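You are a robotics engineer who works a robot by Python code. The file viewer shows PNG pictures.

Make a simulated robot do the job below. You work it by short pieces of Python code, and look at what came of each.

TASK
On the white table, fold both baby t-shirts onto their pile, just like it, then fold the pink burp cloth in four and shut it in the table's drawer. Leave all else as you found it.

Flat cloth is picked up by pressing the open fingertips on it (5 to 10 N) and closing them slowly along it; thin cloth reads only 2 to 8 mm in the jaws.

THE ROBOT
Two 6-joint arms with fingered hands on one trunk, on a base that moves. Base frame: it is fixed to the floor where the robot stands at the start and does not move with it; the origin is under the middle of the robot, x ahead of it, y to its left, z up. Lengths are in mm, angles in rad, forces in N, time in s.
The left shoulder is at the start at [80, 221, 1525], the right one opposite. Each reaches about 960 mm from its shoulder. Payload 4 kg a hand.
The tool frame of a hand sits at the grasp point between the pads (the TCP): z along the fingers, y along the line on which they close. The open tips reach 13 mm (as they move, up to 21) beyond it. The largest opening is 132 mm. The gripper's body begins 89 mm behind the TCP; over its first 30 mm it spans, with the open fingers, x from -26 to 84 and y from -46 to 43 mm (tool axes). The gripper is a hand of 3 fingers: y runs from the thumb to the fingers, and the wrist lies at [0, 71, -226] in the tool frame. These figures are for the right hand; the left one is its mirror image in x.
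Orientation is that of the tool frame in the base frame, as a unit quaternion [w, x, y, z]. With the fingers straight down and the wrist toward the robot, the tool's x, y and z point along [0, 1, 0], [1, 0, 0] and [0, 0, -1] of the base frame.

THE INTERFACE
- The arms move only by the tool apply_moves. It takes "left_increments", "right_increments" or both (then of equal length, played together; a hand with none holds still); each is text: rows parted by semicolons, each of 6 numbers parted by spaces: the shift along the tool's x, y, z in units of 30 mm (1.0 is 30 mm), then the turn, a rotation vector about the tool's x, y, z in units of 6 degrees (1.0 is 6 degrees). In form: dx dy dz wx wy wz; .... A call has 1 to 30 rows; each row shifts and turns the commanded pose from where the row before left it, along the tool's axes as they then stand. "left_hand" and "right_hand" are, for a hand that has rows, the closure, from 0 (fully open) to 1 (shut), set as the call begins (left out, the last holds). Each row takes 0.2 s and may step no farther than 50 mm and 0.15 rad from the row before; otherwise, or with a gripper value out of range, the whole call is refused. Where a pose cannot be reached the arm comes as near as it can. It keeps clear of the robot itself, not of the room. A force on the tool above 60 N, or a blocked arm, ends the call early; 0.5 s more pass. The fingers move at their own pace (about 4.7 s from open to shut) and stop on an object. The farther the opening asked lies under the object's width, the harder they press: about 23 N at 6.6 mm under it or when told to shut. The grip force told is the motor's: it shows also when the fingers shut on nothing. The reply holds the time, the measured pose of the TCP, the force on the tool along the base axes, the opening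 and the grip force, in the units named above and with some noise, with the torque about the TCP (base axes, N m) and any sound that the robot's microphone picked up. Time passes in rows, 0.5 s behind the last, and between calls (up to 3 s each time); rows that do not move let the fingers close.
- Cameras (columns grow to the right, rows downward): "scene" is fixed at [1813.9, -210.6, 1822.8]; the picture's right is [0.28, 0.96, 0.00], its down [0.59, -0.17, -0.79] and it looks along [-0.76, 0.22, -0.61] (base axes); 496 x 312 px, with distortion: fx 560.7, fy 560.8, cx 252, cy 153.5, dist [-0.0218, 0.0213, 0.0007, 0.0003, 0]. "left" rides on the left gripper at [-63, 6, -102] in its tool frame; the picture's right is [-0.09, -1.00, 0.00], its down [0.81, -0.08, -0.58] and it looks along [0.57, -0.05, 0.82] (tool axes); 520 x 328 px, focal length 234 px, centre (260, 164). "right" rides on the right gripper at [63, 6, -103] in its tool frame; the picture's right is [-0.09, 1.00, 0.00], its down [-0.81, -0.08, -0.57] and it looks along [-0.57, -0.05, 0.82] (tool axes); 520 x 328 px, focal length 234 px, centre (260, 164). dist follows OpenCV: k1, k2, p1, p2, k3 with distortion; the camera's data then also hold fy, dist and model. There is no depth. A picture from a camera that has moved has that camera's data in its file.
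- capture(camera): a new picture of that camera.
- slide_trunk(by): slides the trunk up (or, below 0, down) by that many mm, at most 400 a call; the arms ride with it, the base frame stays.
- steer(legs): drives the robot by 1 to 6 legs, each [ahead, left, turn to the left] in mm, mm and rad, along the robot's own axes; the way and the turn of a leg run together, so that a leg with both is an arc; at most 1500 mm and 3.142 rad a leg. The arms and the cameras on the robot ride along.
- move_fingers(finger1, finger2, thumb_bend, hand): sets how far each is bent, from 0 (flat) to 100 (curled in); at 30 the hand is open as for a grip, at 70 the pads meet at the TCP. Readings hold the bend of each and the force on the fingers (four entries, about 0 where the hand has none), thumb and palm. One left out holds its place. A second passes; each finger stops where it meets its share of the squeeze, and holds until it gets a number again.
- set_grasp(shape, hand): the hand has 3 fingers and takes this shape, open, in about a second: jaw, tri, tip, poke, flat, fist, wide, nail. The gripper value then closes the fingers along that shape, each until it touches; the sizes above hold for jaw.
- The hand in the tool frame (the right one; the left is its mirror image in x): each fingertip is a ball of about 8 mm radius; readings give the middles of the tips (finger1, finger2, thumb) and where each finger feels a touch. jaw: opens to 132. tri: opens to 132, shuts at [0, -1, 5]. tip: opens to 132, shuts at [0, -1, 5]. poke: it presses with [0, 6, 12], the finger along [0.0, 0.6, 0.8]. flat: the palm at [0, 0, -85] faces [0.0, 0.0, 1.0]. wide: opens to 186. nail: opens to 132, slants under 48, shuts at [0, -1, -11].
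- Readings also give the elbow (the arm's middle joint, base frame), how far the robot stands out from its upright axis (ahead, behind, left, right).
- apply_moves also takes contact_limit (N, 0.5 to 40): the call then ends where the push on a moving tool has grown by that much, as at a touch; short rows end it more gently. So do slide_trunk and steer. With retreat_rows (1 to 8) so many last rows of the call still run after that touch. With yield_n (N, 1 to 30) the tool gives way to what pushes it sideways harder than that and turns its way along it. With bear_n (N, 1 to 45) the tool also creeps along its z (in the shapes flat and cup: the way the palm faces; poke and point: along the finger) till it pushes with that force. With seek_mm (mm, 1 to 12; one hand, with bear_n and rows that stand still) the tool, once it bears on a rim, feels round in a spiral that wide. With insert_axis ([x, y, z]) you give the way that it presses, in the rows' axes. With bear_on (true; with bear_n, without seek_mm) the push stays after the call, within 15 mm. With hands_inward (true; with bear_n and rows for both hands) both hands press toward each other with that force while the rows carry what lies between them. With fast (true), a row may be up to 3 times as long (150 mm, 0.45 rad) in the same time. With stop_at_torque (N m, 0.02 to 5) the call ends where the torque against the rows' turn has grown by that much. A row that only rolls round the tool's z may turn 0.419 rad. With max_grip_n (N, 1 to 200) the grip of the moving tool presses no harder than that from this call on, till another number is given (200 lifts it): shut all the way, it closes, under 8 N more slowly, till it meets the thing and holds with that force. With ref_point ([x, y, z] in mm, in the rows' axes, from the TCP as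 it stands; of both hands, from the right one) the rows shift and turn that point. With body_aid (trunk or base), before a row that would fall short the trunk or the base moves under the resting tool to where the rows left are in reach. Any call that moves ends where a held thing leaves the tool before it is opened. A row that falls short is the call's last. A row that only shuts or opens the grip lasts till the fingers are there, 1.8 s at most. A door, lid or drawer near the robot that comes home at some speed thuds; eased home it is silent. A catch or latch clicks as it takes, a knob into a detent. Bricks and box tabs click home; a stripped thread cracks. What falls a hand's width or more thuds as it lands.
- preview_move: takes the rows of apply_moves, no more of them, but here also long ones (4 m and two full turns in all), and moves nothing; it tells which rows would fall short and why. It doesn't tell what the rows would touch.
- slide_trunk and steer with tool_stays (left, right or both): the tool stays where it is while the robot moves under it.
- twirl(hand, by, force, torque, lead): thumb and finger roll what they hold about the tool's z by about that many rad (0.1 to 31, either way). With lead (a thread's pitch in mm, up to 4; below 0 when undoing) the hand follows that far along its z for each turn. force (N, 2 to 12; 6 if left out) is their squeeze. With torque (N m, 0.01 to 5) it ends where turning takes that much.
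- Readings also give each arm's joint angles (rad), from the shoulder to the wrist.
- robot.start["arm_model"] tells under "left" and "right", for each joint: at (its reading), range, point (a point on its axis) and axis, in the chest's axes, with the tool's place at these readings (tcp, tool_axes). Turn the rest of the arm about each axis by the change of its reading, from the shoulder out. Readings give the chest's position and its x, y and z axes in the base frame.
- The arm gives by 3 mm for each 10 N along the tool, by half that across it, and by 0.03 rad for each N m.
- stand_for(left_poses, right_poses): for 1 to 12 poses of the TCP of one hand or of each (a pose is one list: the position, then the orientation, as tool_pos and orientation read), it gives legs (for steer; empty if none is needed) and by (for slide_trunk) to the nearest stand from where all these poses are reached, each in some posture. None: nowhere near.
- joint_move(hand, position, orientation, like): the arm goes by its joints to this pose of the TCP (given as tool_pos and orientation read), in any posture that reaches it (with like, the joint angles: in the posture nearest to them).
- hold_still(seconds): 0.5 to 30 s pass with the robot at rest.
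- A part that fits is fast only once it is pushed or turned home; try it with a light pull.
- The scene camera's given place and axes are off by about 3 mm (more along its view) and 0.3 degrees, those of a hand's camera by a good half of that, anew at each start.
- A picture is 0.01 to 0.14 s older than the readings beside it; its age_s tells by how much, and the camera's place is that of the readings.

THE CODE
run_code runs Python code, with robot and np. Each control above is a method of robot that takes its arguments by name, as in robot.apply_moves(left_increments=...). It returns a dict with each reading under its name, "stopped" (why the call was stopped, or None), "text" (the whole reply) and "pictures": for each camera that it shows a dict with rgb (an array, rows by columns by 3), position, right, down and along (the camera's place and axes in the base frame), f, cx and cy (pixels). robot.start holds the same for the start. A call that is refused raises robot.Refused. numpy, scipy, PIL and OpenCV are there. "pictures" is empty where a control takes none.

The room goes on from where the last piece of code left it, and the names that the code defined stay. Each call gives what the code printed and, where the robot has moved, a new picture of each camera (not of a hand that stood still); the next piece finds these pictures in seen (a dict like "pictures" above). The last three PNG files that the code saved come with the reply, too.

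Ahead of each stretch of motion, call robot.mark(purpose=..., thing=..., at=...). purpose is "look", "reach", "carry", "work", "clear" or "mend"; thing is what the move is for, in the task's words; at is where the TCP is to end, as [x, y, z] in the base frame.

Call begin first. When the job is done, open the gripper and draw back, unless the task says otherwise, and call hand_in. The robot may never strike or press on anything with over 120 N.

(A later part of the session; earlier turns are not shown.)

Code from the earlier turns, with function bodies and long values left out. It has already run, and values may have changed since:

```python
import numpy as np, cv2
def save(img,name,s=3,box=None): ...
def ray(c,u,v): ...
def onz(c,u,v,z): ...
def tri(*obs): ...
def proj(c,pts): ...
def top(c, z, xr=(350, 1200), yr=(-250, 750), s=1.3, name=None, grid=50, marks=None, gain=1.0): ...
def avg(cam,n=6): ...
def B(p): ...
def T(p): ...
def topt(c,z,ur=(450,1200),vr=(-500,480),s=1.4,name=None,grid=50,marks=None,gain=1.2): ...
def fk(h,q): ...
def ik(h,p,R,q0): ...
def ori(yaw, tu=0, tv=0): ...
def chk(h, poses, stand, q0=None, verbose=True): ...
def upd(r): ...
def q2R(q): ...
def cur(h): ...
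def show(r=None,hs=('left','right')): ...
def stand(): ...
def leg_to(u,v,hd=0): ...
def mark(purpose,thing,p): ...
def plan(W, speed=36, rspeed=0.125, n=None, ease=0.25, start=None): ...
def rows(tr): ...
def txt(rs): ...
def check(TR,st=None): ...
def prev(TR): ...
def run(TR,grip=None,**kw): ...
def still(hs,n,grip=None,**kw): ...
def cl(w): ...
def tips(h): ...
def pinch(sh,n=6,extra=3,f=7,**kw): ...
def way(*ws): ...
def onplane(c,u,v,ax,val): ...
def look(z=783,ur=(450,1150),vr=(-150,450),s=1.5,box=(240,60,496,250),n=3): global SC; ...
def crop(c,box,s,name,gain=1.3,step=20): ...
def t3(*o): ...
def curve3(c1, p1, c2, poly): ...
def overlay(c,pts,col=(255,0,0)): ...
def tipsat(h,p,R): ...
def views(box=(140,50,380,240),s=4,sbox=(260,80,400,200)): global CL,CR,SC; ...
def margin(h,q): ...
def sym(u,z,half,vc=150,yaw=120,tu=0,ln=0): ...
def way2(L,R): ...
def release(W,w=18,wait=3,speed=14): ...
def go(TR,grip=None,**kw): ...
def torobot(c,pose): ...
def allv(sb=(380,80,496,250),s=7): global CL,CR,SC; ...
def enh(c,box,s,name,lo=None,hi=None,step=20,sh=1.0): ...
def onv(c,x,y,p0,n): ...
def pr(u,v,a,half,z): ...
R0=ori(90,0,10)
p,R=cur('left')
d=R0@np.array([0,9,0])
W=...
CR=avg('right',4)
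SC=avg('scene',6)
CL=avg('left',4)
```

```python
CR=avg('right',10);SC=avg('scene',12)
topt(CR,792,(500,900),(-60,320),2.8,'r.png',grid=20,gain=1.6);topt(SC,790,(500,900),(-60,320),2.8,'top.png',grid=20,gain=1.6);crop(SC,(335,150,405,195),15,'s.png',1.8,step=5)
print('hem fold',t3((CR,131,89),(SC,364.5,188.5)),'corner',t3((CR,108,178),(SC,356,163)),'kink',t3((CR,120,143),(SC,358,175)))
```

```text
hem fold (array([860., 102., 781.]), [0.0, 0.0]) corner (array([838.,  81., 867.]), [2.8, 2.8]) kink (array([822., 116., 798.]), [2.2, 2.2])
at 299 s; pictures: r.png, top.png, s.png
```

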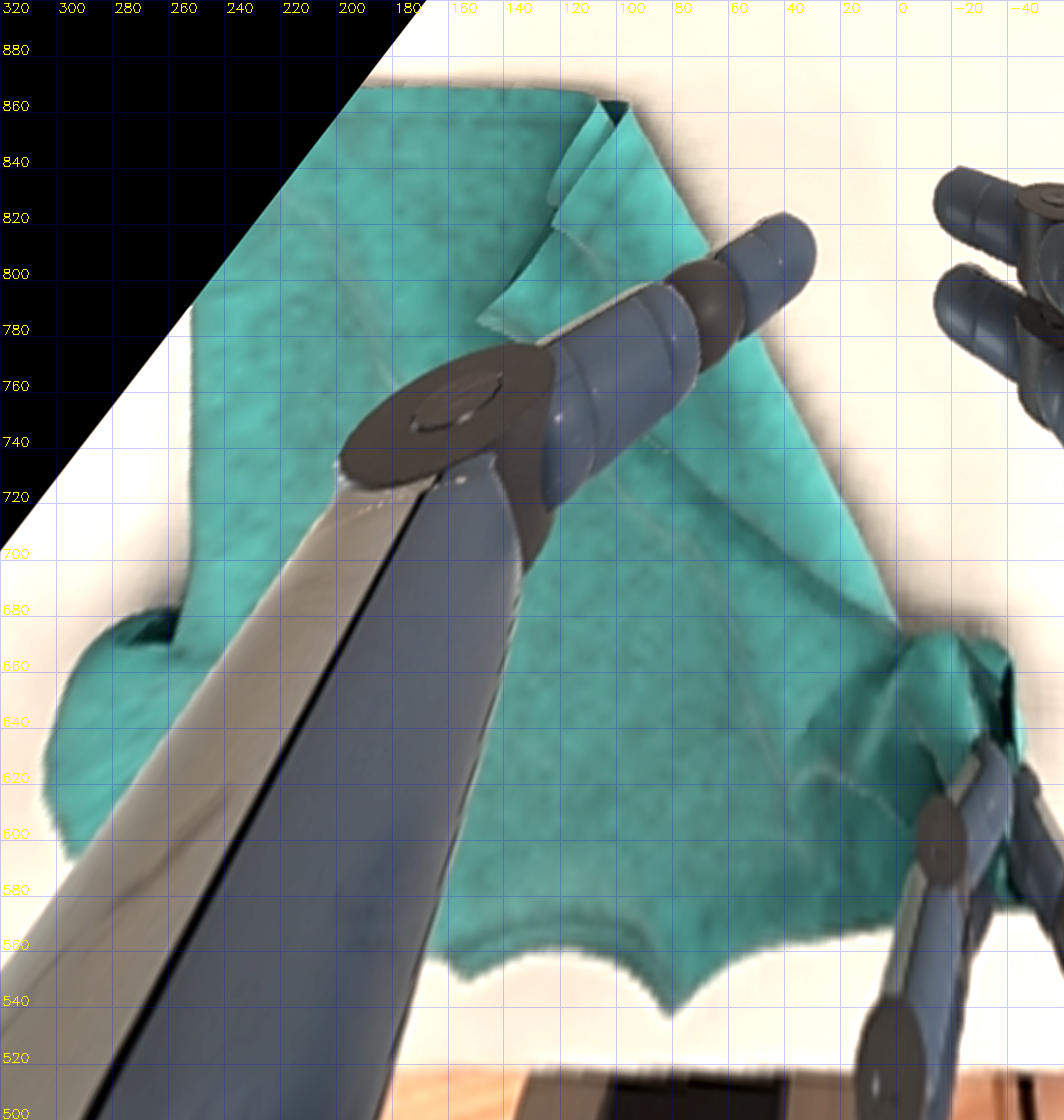

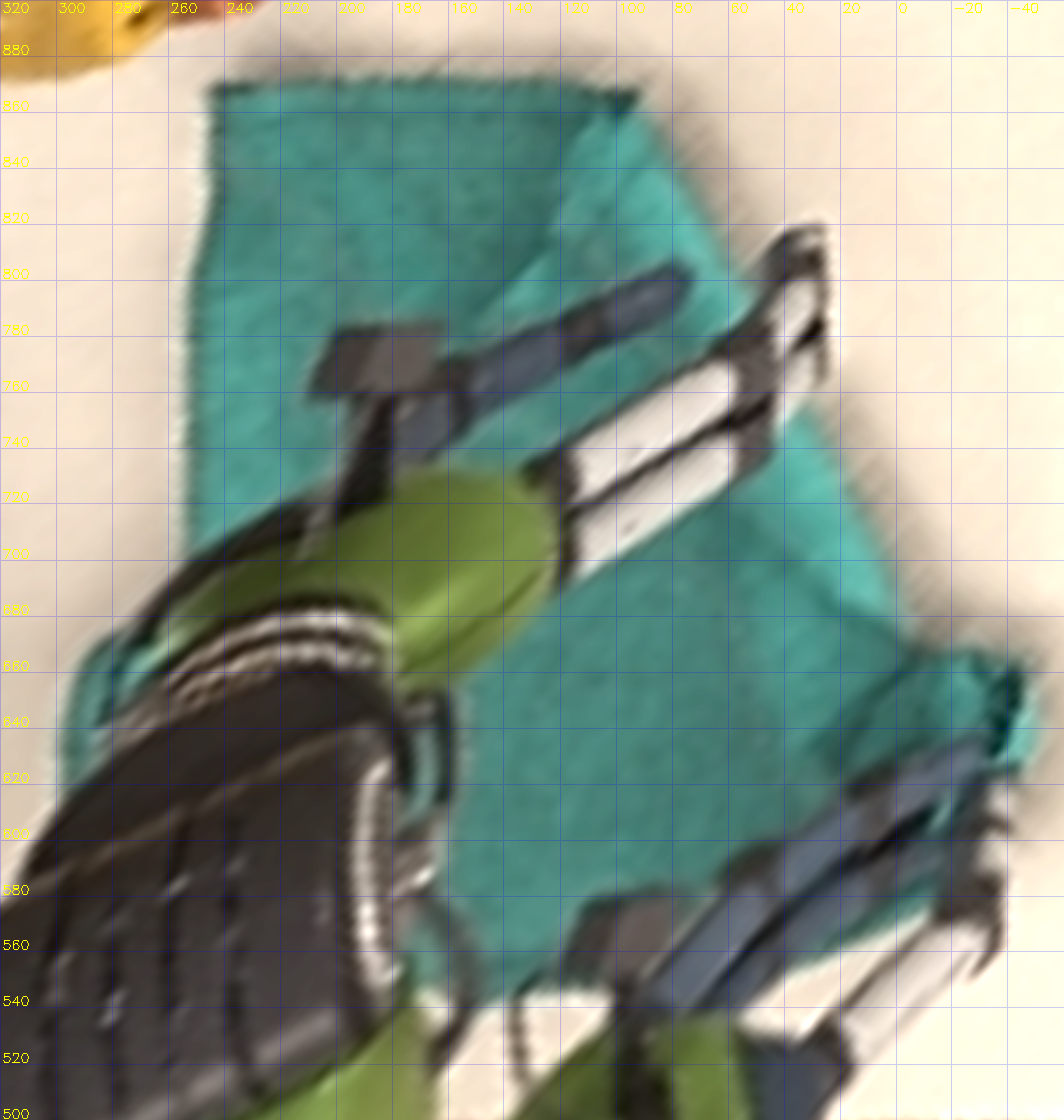

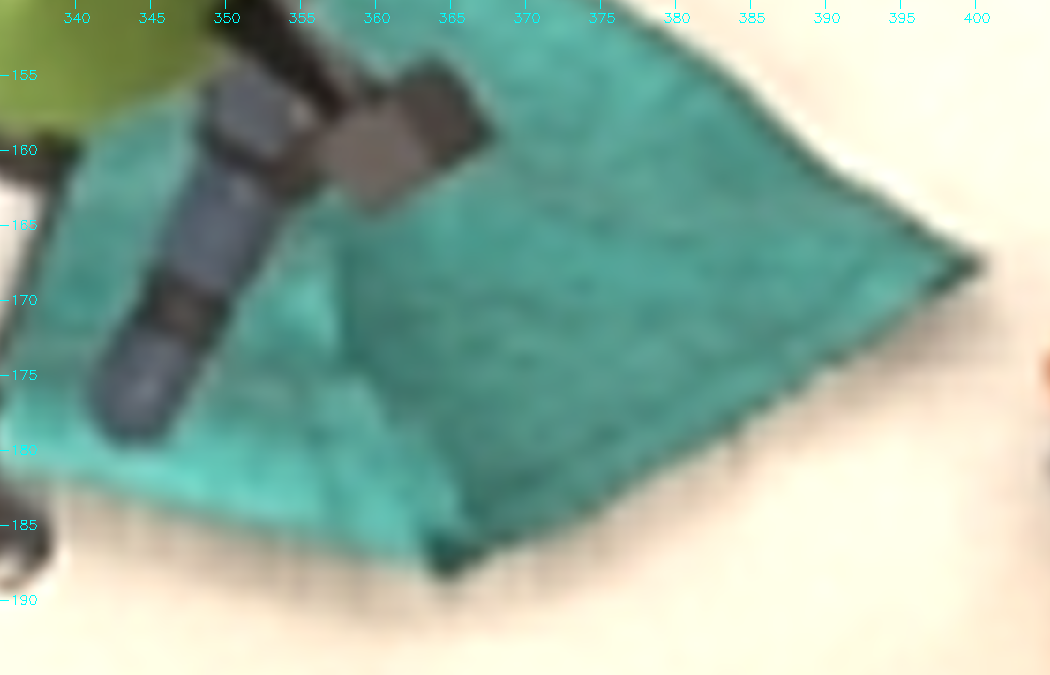

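```python
mark('mend','teal baby t-shirt: turned-in hem corner',(792,132,838))
W=way2([((627,-10,850),ori(90,0,-10)),((625,40,884),ori(90,0,-22)),((624,56,888),ori(90,0,-28))],
       [((838,20,862),ori(-92)),((812,85,858),ori(-98)),((794,130,838),ori(-104))])
go(plan(W,speed=22))
CR=avg('right',8);SC=avg('scene',8)
crop(CR,(130,20,390,240),4.6,'r.png',1.8);crop(SC,(275,115,405,205),9,'s.png',1.6,step=10);topt(CR,792,(720,880),(40,200),6,'top.png',grid=10,gain=1.8)
print(np.round(tips('right')))
```

```text
left n 10 maxerr 0.0 at 0 qmin [-0.75 -0.04  1.48  0.53 -1.33  1.98] qmax [-0.38  0.25  1.88  1.09 -1.24  2.28] dq 0.08 step 21 0.07
right n 10 maxerr 0.0 at 2 qmin [-0.28  0.36  1.21  0.6  -1.68  1.69] qmax [-0.03  0.52  1.39  0.7  -1.39  2.1 ] dq 0.06 step 23 0.04
t 302.2 stopped: None []
left [623.8  56.  887.8] yaw 90 z [-0.   -0.46 -0.89] F [ 0.2 -1.1  0.5] w 0.0 g 22.9 ff [0.0, 0.0, 0.1, 0.0, 0.1, 0.0] q [-0.39 -0.03  1.87  1.08 -1.34  1.98]
right [795.3 130.8 838.5] yaw -104 z [ 0.  0. -1.] F [ 0.4 -0.6 -0.2] w 26.9 g 0.1 ff [0.1, 0.0, 0.1, 0.0, 0.1, 0.1] q [-0.28  0.37  1.39  0.6  -1.39  2.1 ]
[[801. 107. 834.]
 [778. 113. 834.]
 [801. 152. 834.]]
at 302 s; pictures: scene, right, left, r.png, s.png, top.png
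```

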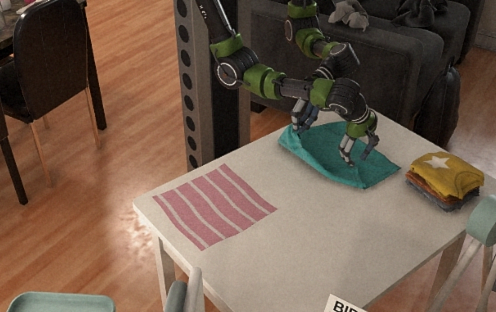

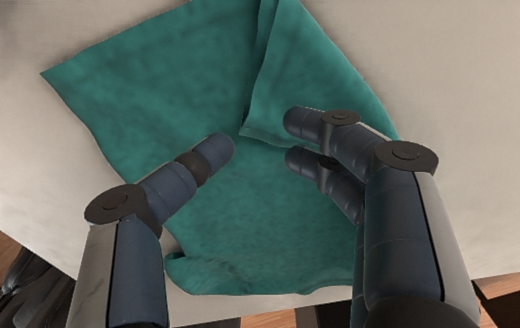

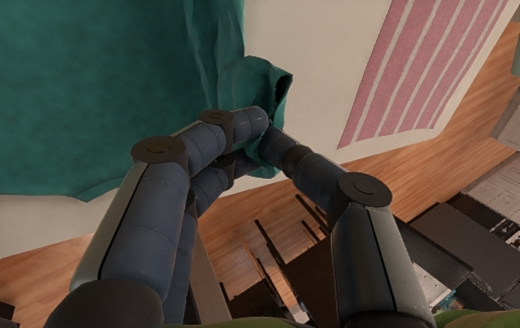

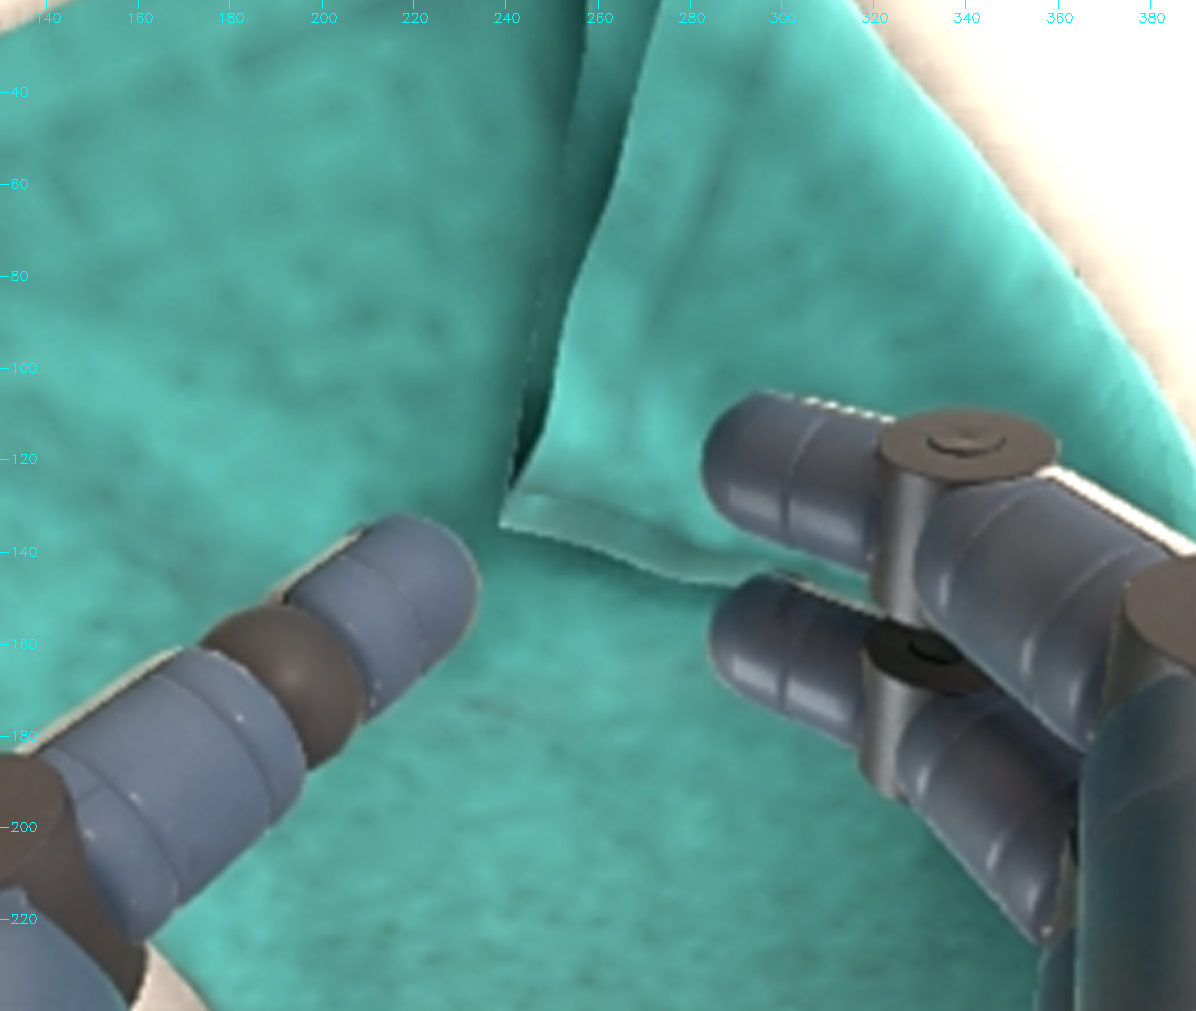

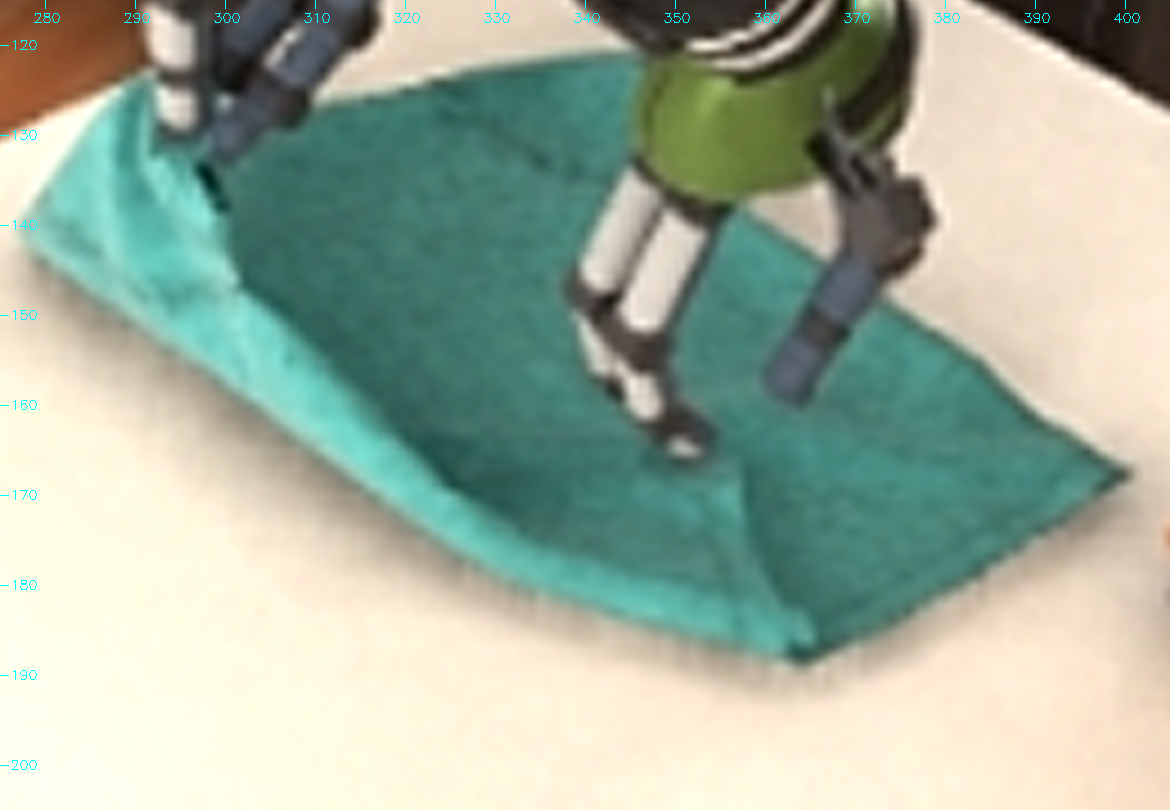

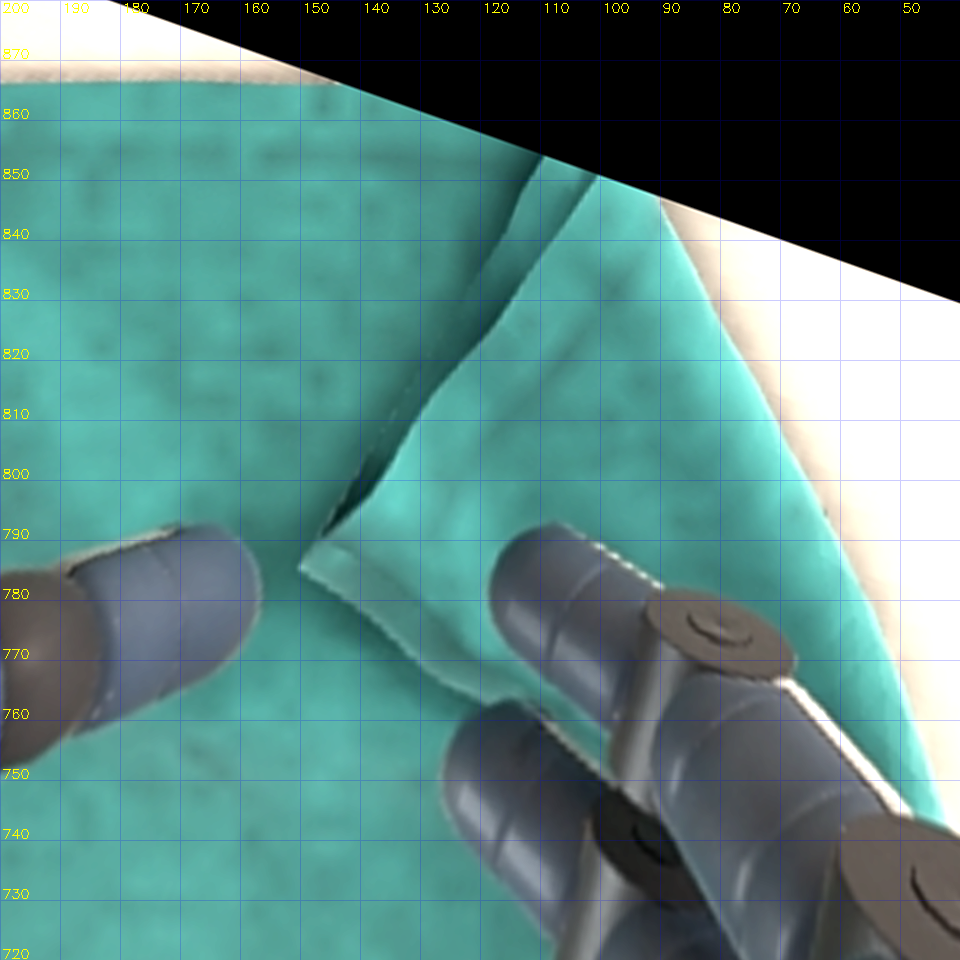

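```python
R0=ori(-104)
go(plan({'right':[((793,133,800),R0)]},speed=16))
p,R=cur('right');d=R0@np.array([0,-9,0])
run({'right':[(p,R)]+[(p+d*min(1,i/6),R) for i in range(1,9)]},1.0)
go(plan({'right':[((800,132,820),ori(-102)),((812,112,842),ori(-98))]},speed=14))
CR=avg('right',4);SC=avg('scene',8)
crop(CR,(100,0,400,260),4,'r.png',1.8);crop(SC,(275,115,405,205),9,'s.png',1.6,step=10)
```

```text
right n 3 maxerr 0.0 at 1 qmin [-0.29  0.36  1.28  0.6  -1.39  2.04] qmax [-0.29  0.36  1.39  0.61 -1.3   2.1 ] dq 0.04 step 15 0.00
t 303.4 stopped: None []
right [792.6 133.2 799.7] yaw -104 z [ 0.  0. -1.] F [0.3 0.2 1. ] w 26.9 g 0.1 ff [0.0, 0.0, 0.0, 0.0, 0.0, 0.0] q [-0.28  0.36  1.29  0.61 -1.3   2.04]
t 305.7 stopped: None []
right [793.3 135.1 799.9] yaw -104 z [ 0.  0. -1.] F [-0.1 -0.7  1. ] w 0.0 g 23.1 ff [0.1, 0.0, 0.0, 0.0, 0.0, 0.0] q [-0.29  0.37  1.28  0.61 -1.3   2.04]
right n 5 maxerr 0.0 at 1 qmin [-0.29  0.36  1.28  0.61 -1.47  1.96] qmax [-0.24  0.42  1.31  0.65 -1.29  2.04] dq 0.04 step 14 0.03
t 307.3 stopped: None []
right [812.2 112.6 842.3] yaw -98 z [-0.   -0.01 -1.  ] F [-0.5  0.1 -0.2] w 0.0 g 23.1 ff [0.0, 0.0, 0.0, 0.0, 0.0, 0.0] q [-0.23  0.43  1.31  0.64 -1.47  1.97]
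at 307 s; pictures: scene, right, r.png, s.png
```

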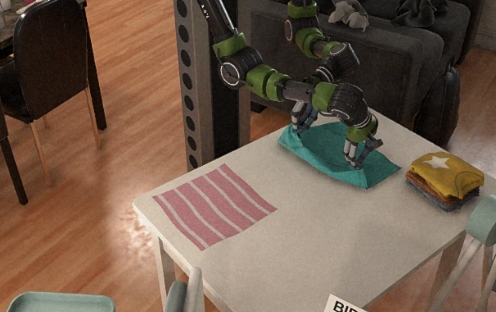

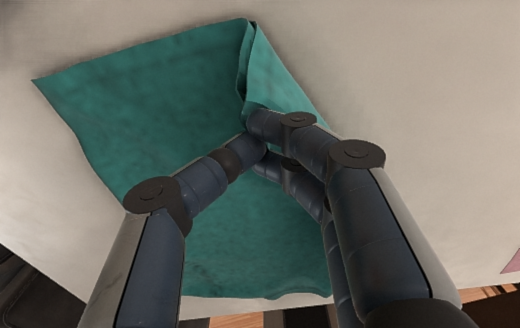

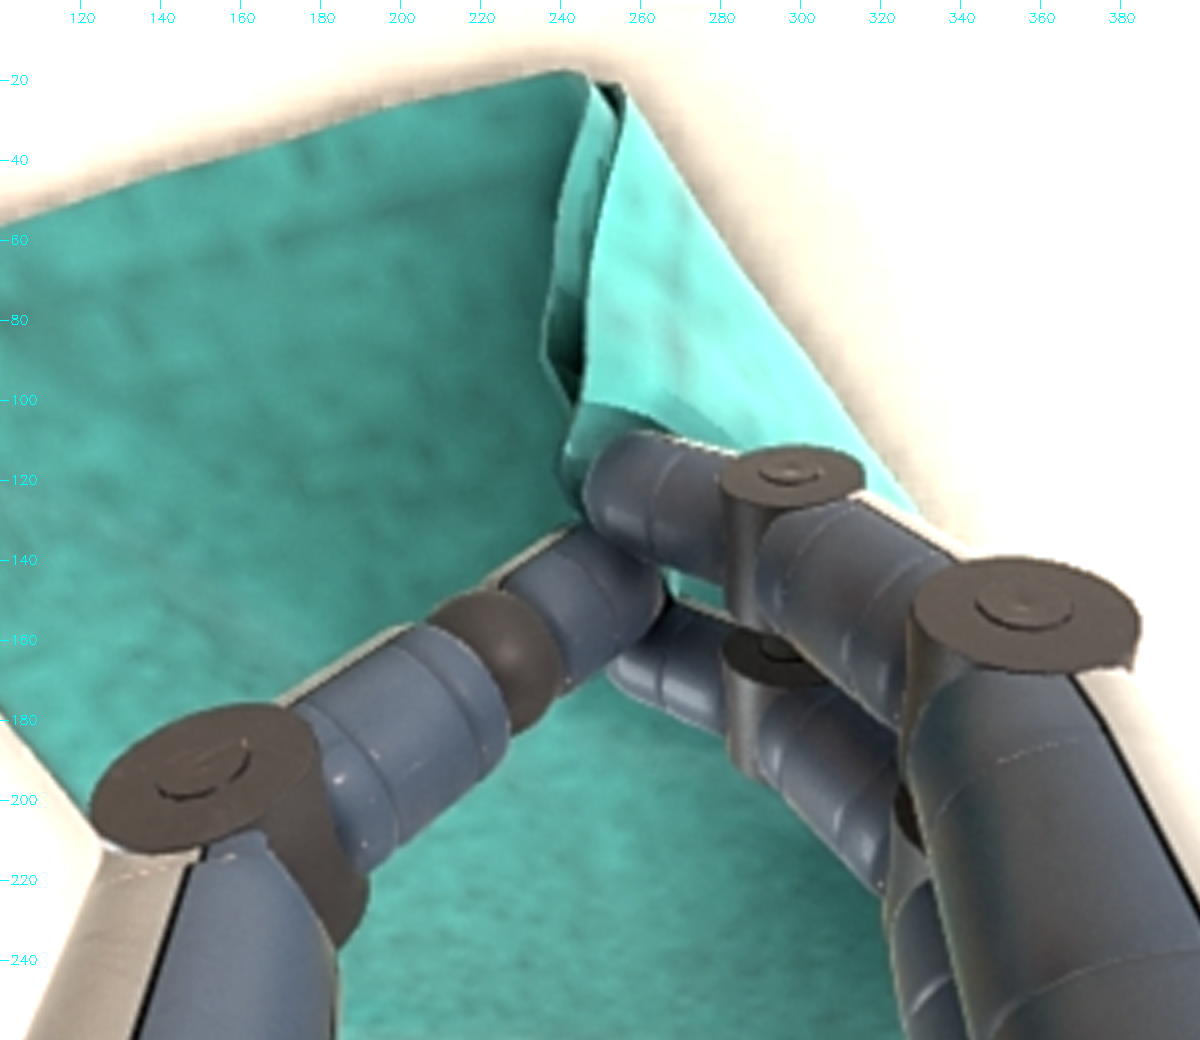

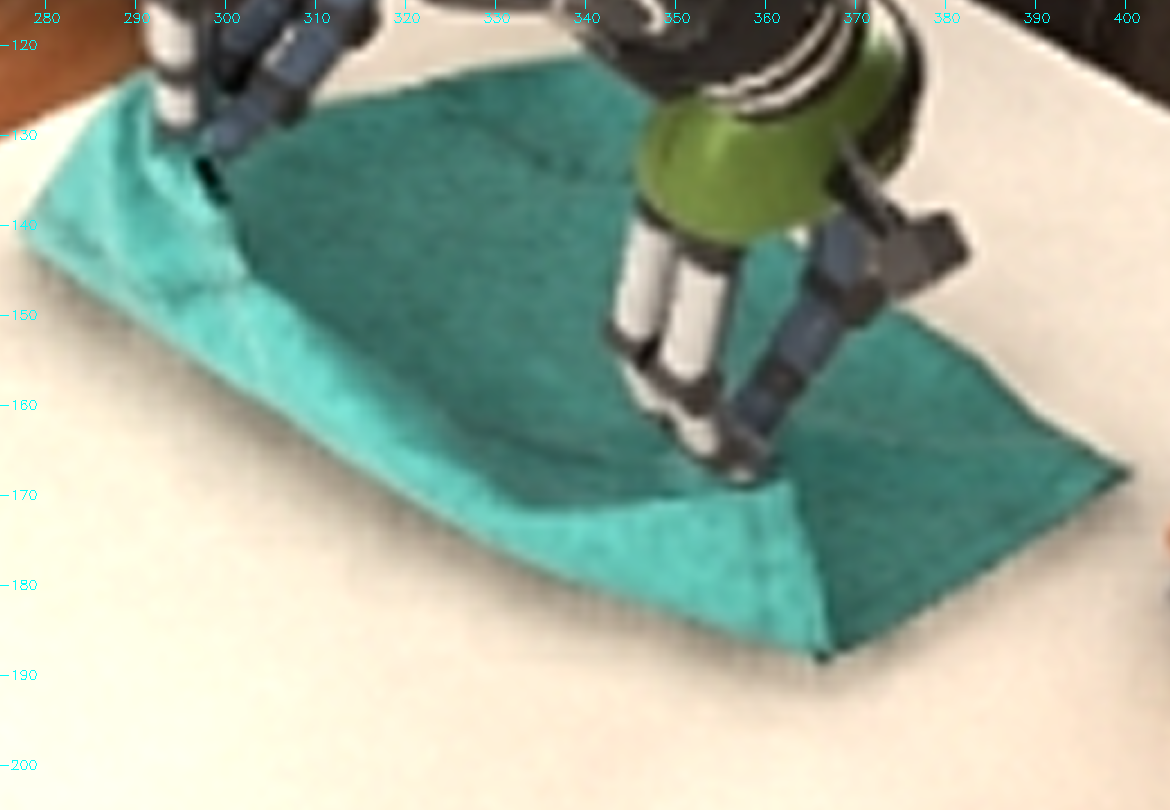

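```python
W=way2([((624,52,886),ori(90,0,-26)),((624,42,882),ori(90,0,-24)),((624,32,876),ori(90,0,-22))],
       [((834,76,868),ori(-95,0,3)),((850,40,852),ori(-92,0,10)),((856,17,828),ori(-90,0,14))])
go(plan(W,speed=16))
CR=avg('right',4);SC=avg('scene',8)
crop(CR,(0,0,400,328),3,'r.png',1.7);crop(SC,(260,110,410,210),8,'s.png',1.6,step=10);topt(CR,786,(500,900),(-60,320),2.8,'top.png',grid=20,gain=1.6)
```

```text
left n 10 maxerr 0.0 at 0 qmin [-0.48 -0.03  1.83  0.95 -1.33  1.99] qmax [-0.39  0.01  1.88  1.08 -1.3   2.06] dq 0.02 step 5 0.02
right n 10 maxerr 0.0 at 1 qmin [-0.24  0.43  0.98  0.64 -1.59  1.52] qmax [ 0.04  0.56  1.32  0.94 -1.47  1.97] dq 0.07 step 16 0.05
t 310.1 stopped: None []
left [624.1  31.  875.5] yaw 90 z [ 0.   -0.38 -0.92] F [ 0.3 -0.7 -0.2] w 0.0 g 23.1 ff [0.0, 0.0, 0.0, 0.0, 0.0, 0.0] q [-0.48  0.02  1.83  0.96 -1.3   2.05]
right [855.7  16.5 826.9] yaw -90 z [ 0.    0.25 -0.97] F [-0.6 -0.9  0.8] w 0.0 g 23.0 ff [0.1, 0.0, 0.0, 0.0, 0.0, 0.0] q [ 0.05  0.56  0.99  0.94 -1.59  1.52]
at 310 s; pictures: scene, right, left, r.png, s.png, top.png
```

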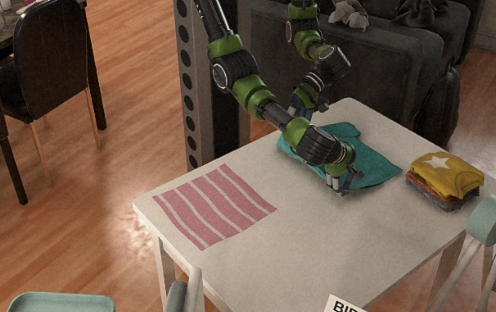

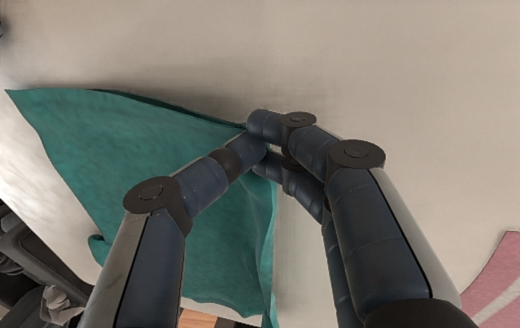

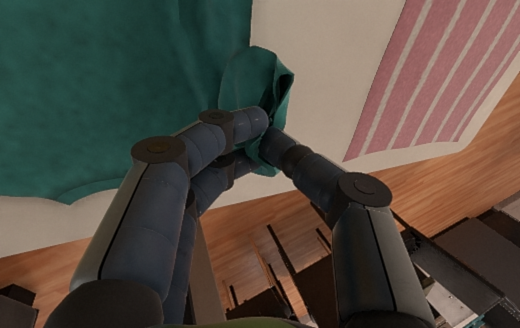

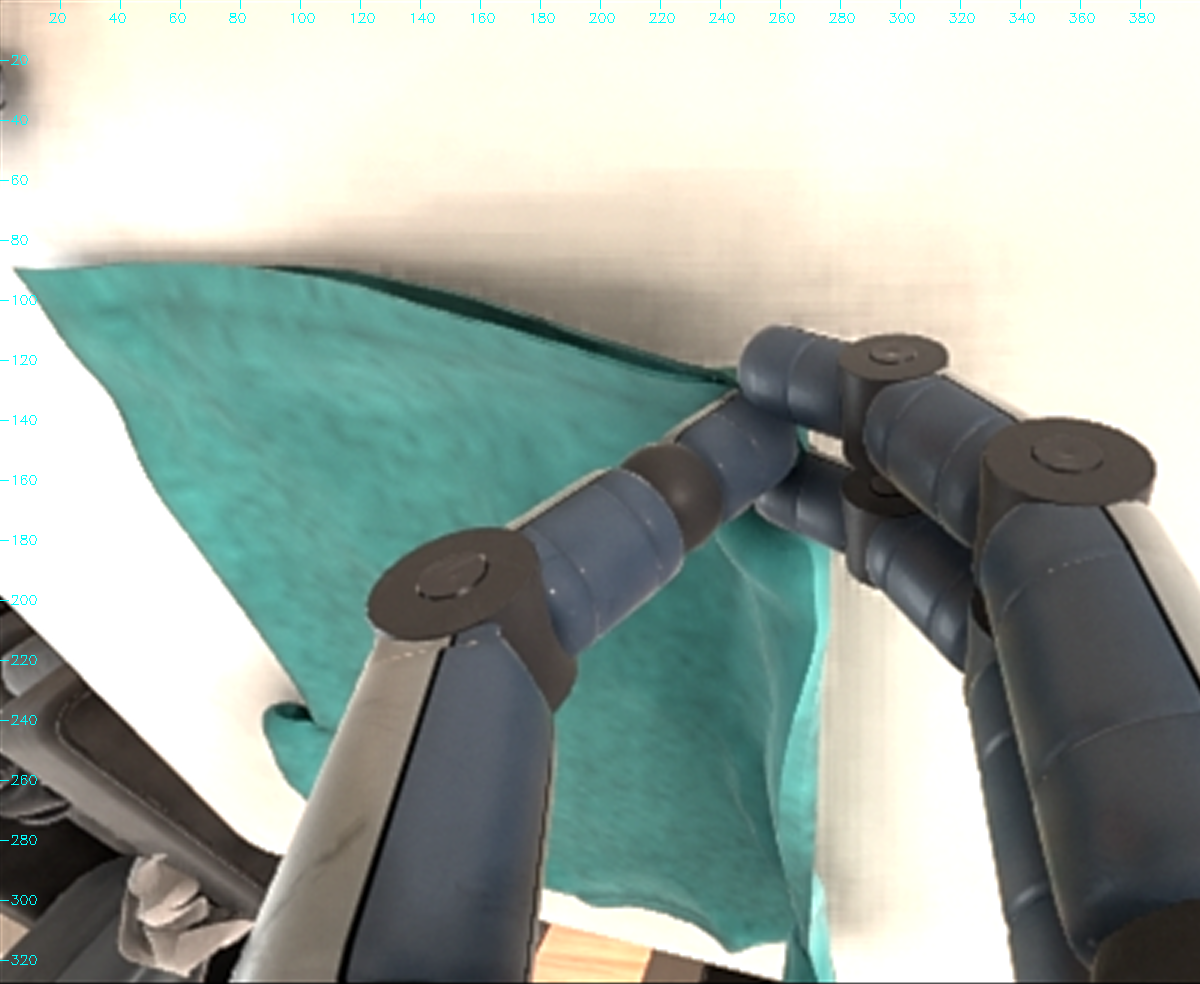

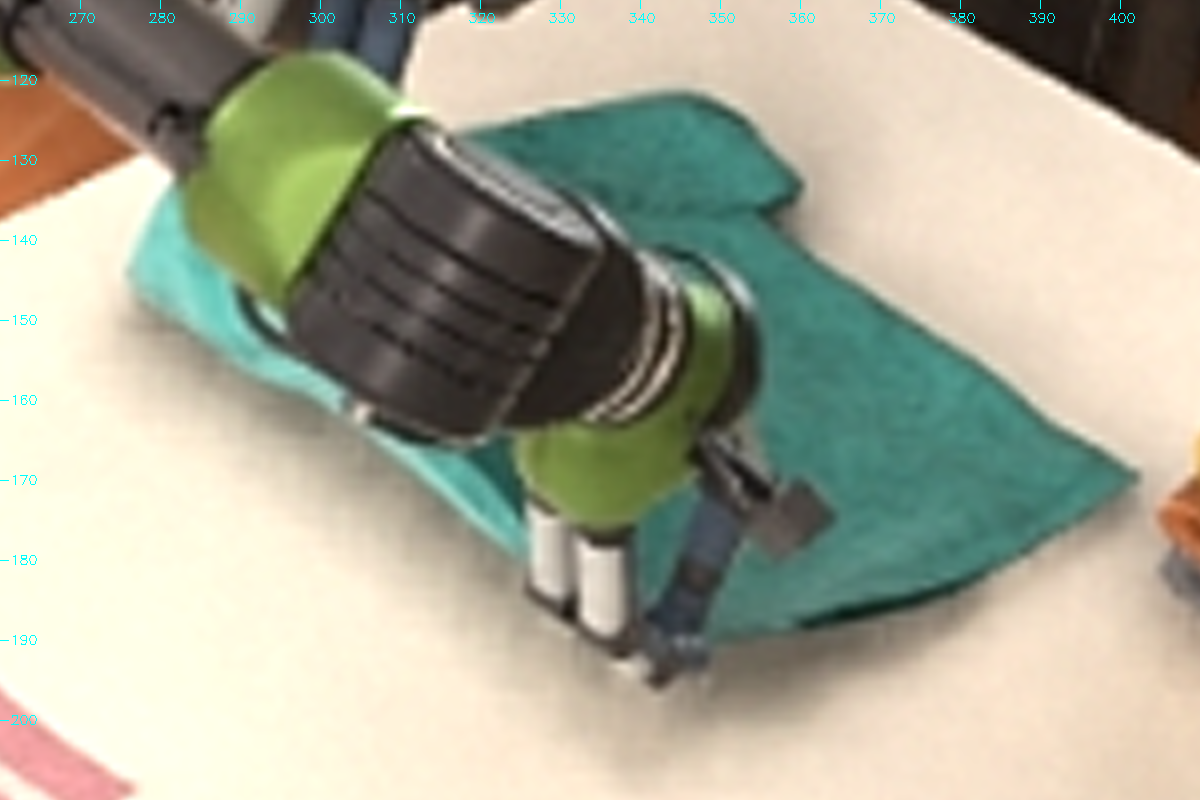

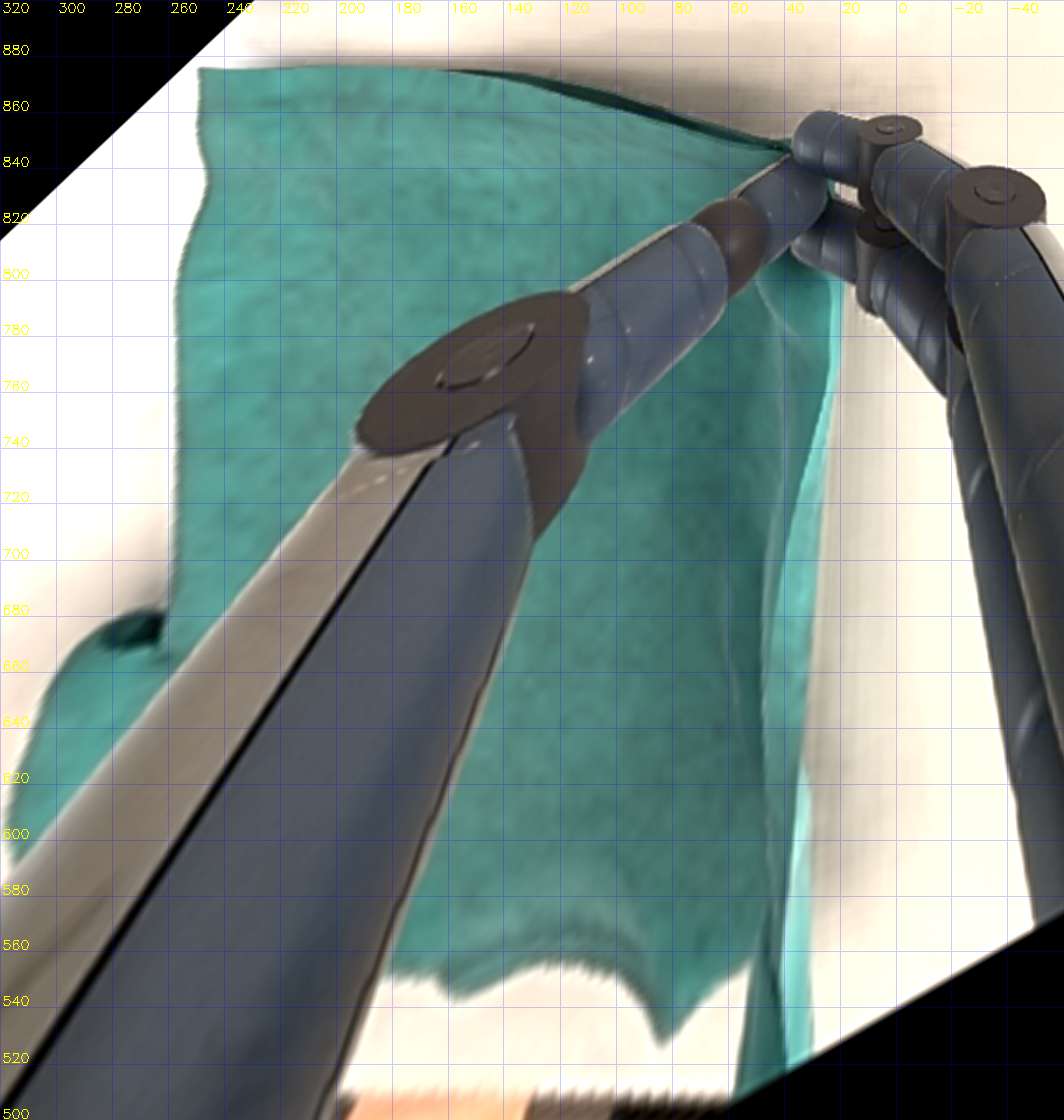

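```python
mark('work','teal baby t-shirt: fold the right side in',(624,127,817))
W=way2([((624,74,870),ori(90,0,-30)),((624,110,844),ori(90,0,-38)),((624,127,817),ori(90,0,-42))],
       [((857,40,832),ori(-90,0,2)),((858,65,824),ori(-90,2,-10)),((858,80,809),ori(-90,4,-18))])
go(plan(W,speed=16))
CR=avg('right',4);SC=avg('scene',8);CL=avg('left',4)
crop(CR,(0,0,400,328),3,'r.png',1.7);crop(SC,(260,110,410,210),8,'s.png',1.6,step=10);topt(SC,788,(500,900),(-20,330),2.8,'top.png',grid=20,gain=1.6)
```

```text
left n 10 maxerr 0.0 at 0 qmin [-0.48 -0.11  1.6   0.95 -1.47  1.52] qmax [-0.09  0.01  1.84  1.44 -1.3   2.05] dq 0.08 step 15 0.05
right n 10 maxerr 0.0 at 8 qmin [-0.29  0.55  0.98  0.36 -1.59  1.51] qmax [ 0.04  0.58  1.07  0.94 -1.4   1.8 ] dq 0.07 step 9 0.07
t 312.5 stopped: None []
left [623.6 127.4 818.6] yaw 90 z [ 0.   -0.66 -0.75] F [ 0.3 -0.1  1.1] w 0.0 g 22.6 ff [0.1, 0.1, 0.1, 0.1, 0.0, 0.0] q [-0.09 -0.09  1.61  1.43 -1.47  1.53]
right [857.6  80.2 809.9] yaw -91 z [ 0.07 -0.3  -0.95] F [0.1 1.1 0. ] w 0.0 g 22.9 ff [0.1, 0.0, 0.1, 0.0, 0.0, 0.0] q [-0.28  0.58  0.99  0.36 -1.41  1.8 ]
at 313 s; pictures: scene, right, left, r.png, s.png, top.png
```

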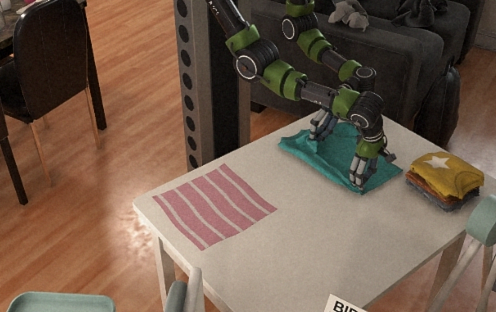

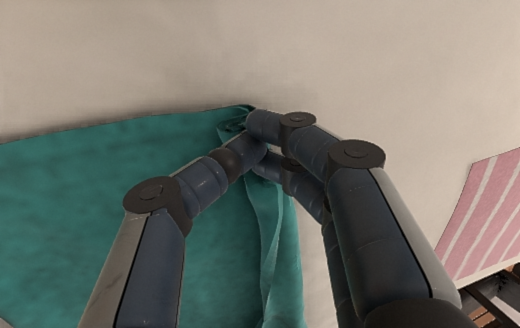

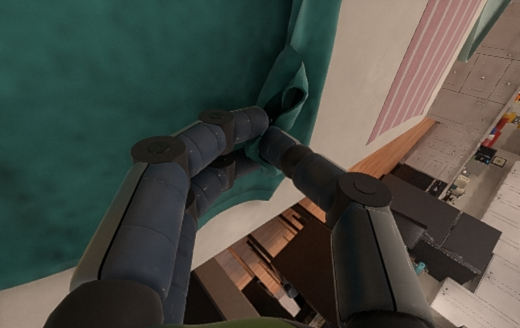

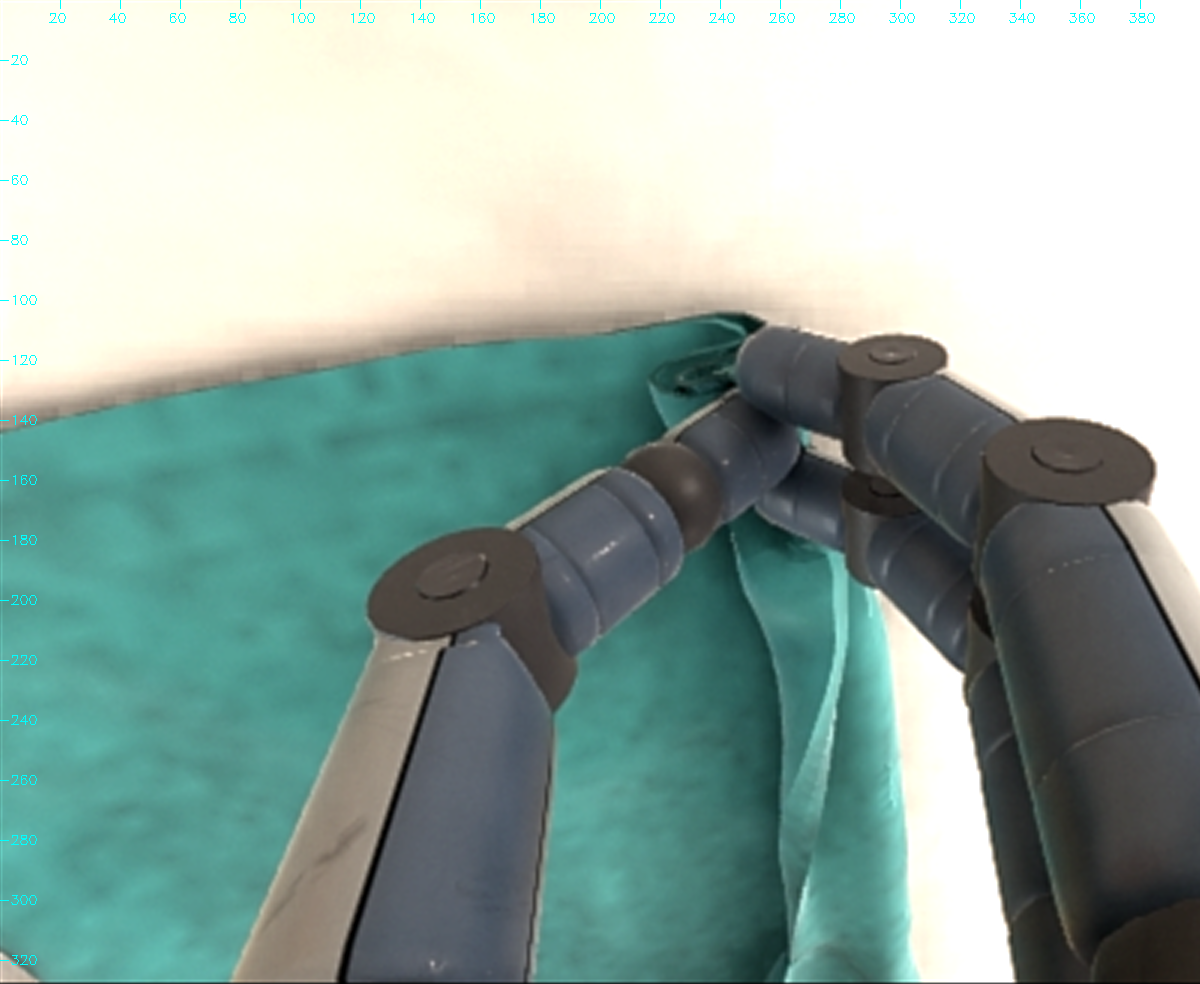

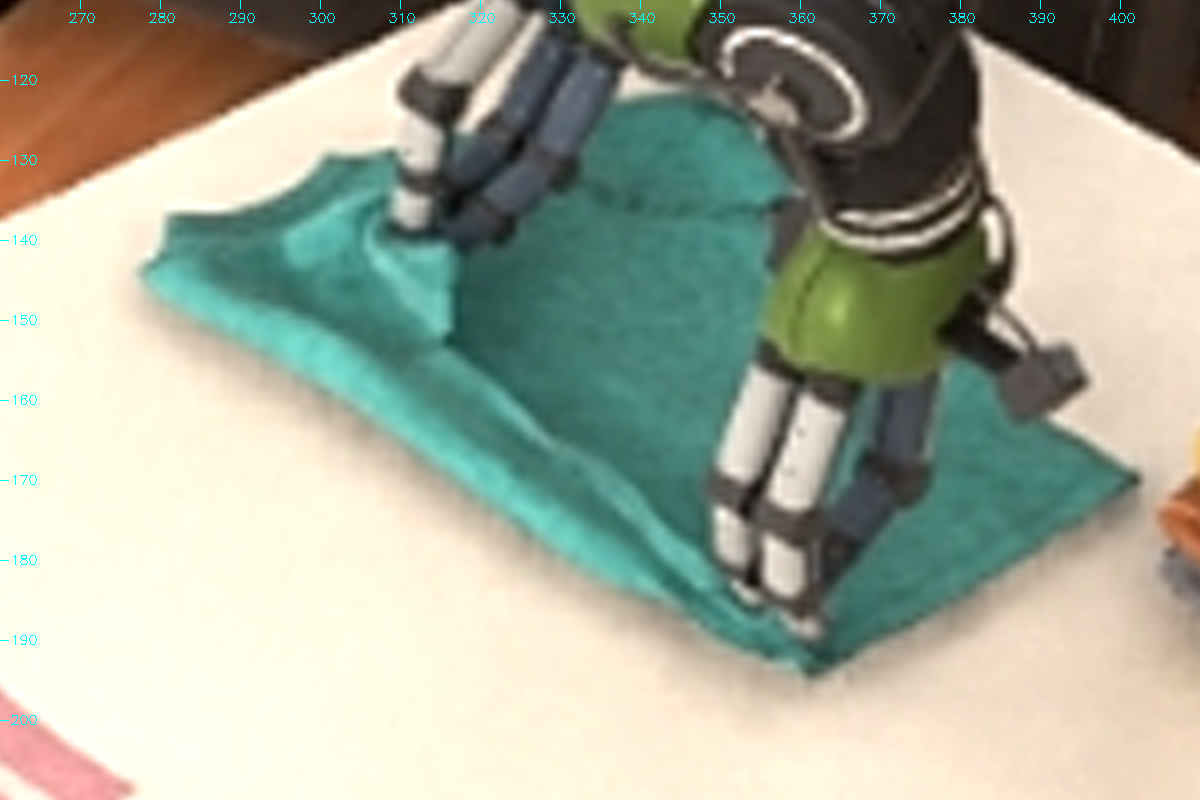

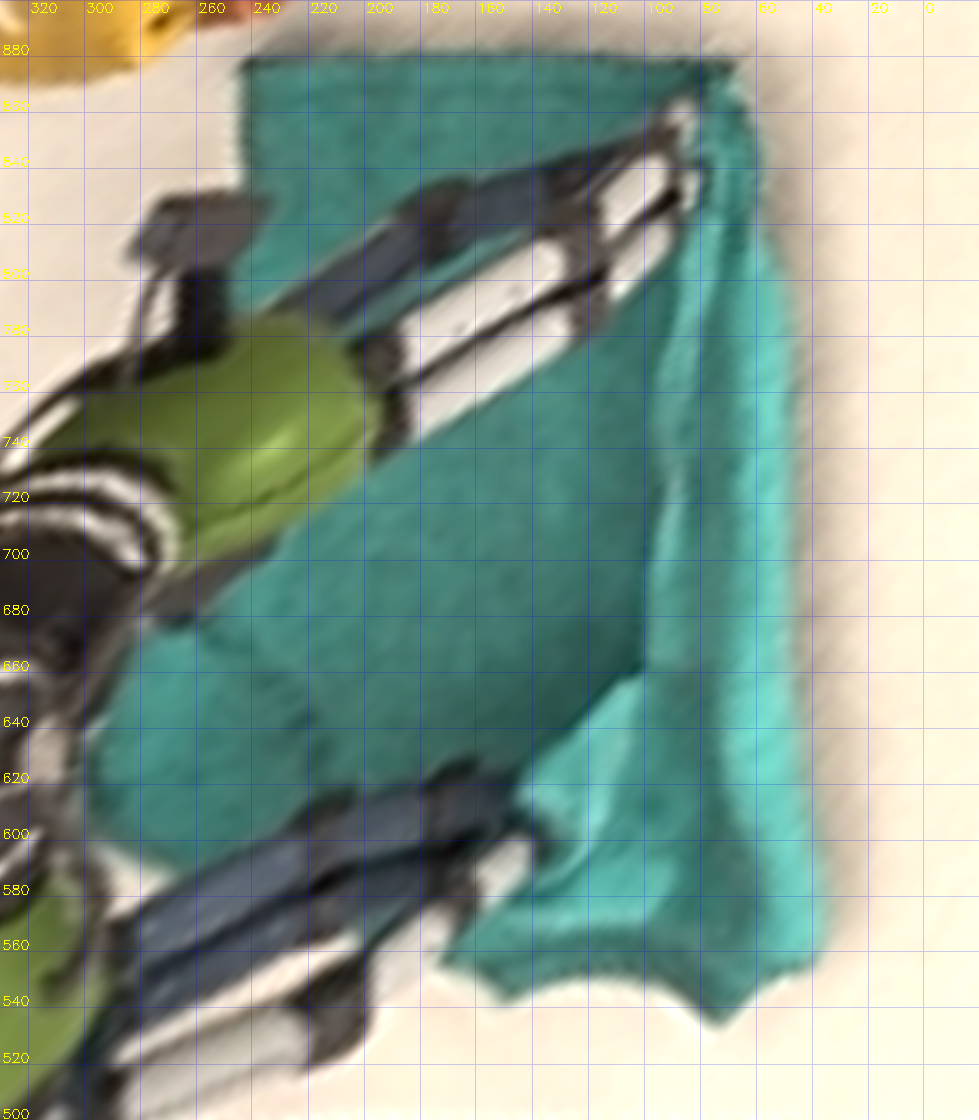

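```python
go(plan(way2([((624,131,817),ori(90,0,-42))],[((858,97,812),ori(-90,6,-30))]),speed=10))
mark('clear','teal baby t-shirt',(626,190,850))
W=way2([((624,154,820),ori(90,0,-42)),((626,190,850),ori(90,0,-36))],[((857,118,815),ori(-90,8,-32)),((850,142,845),ori(-90,8,-28))])
release(W,w=22,wait=3,speed=14)
CR=avg('right',4);SC=avg('scene',8);CL=avg('left',4)
crop(CR,(0,0,400,328),3,'r.png',1.7);crop(SC,(260,110,410,210),8,'s.png',1.6,step=10);crop(CL,(60,0,400,260),3.5,'l.png',2.4)
```

```text
left n 3 maxerr 0.0 at 3 qmin [-0.09 -0.1   1.6   1.43 -1.48  1.51] qmax [-0.08 -0.1   1.61  1.44 -1.47  1.53] dq 0.01 step 2 0.00
right n 3 maxerr 0.0 at 1 qmin [-0.4   0.58  0.87  0.13 -1.41  1.8 ] qmax [-0.29  0.64  0.98  0.36 -1.36  1.91] dq 0.09 step 7 0.09
t 313.8 stopped: None []
left [623.6 131.6 816.2] yaw 90 z [ 0.   -0.67 -0.74] F [ 1.1 -0.8  1.4] w 0.0 g 22.5 ff [0.1, 0.0, 0.0, 0.1, 0.0, 0.0] q [-0.08 -0.09  1.6   1.44 -1.48  1.51]
right [858.6  97.4 811.4] yaw -92 z [ 0.1  -0.51 -0.86] F [ 0.7  1.5 -0.8] w 0.0 g 23.2 ff [0.0, 0.1, 0.0, 0.1, 0.0, 0.1] q [-0.39  0.65  0.86  0.12 -1.36  1.92]
left n 10 maxerr 0.0 at 4 qmin [-0.07 -0.11  1.6   1.33 -1.64  1.51] qmax [ 0.06 -0.1   1.77  1.44 -1.48  1.64] dq 0.04 step 12 0.03
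right n 10 maxerr 0.0 at 6 qmin [-0.47  0.63  0.84  0.08 -1.42  1.92] qmax [-0.4   0.66  0.99  0.13 -1.33  1.98] dq 0.05 step 11 0.02
t 317.1 stopped: None []
left [625.8 189.8 850. ] yaw 90 z [-0.   -0.59 -0.81] F [ 1.  -0.5  0.9] w 22.4 g 0.0 ff [0.0, 0.0, 0.1, 0.0, 0.0, 0.0] q [ 0.05 -0.1   1.77  1.34 -1.64  1.65]
right [849.9 142.  844.9] yaw -92 z [ 0.14 -0.47 -0.87] F [ 1.1  1.6 -1.5] w 22.0 g 0.0 ff [0.0, 0.1, 0.1, 0.1, 0.0, 0.0] q [-0.46  0.63  1.    0.13 -1.42  1.97]
at 317 s; pictures: scene, right, left, r.png, s.png, l.png
```

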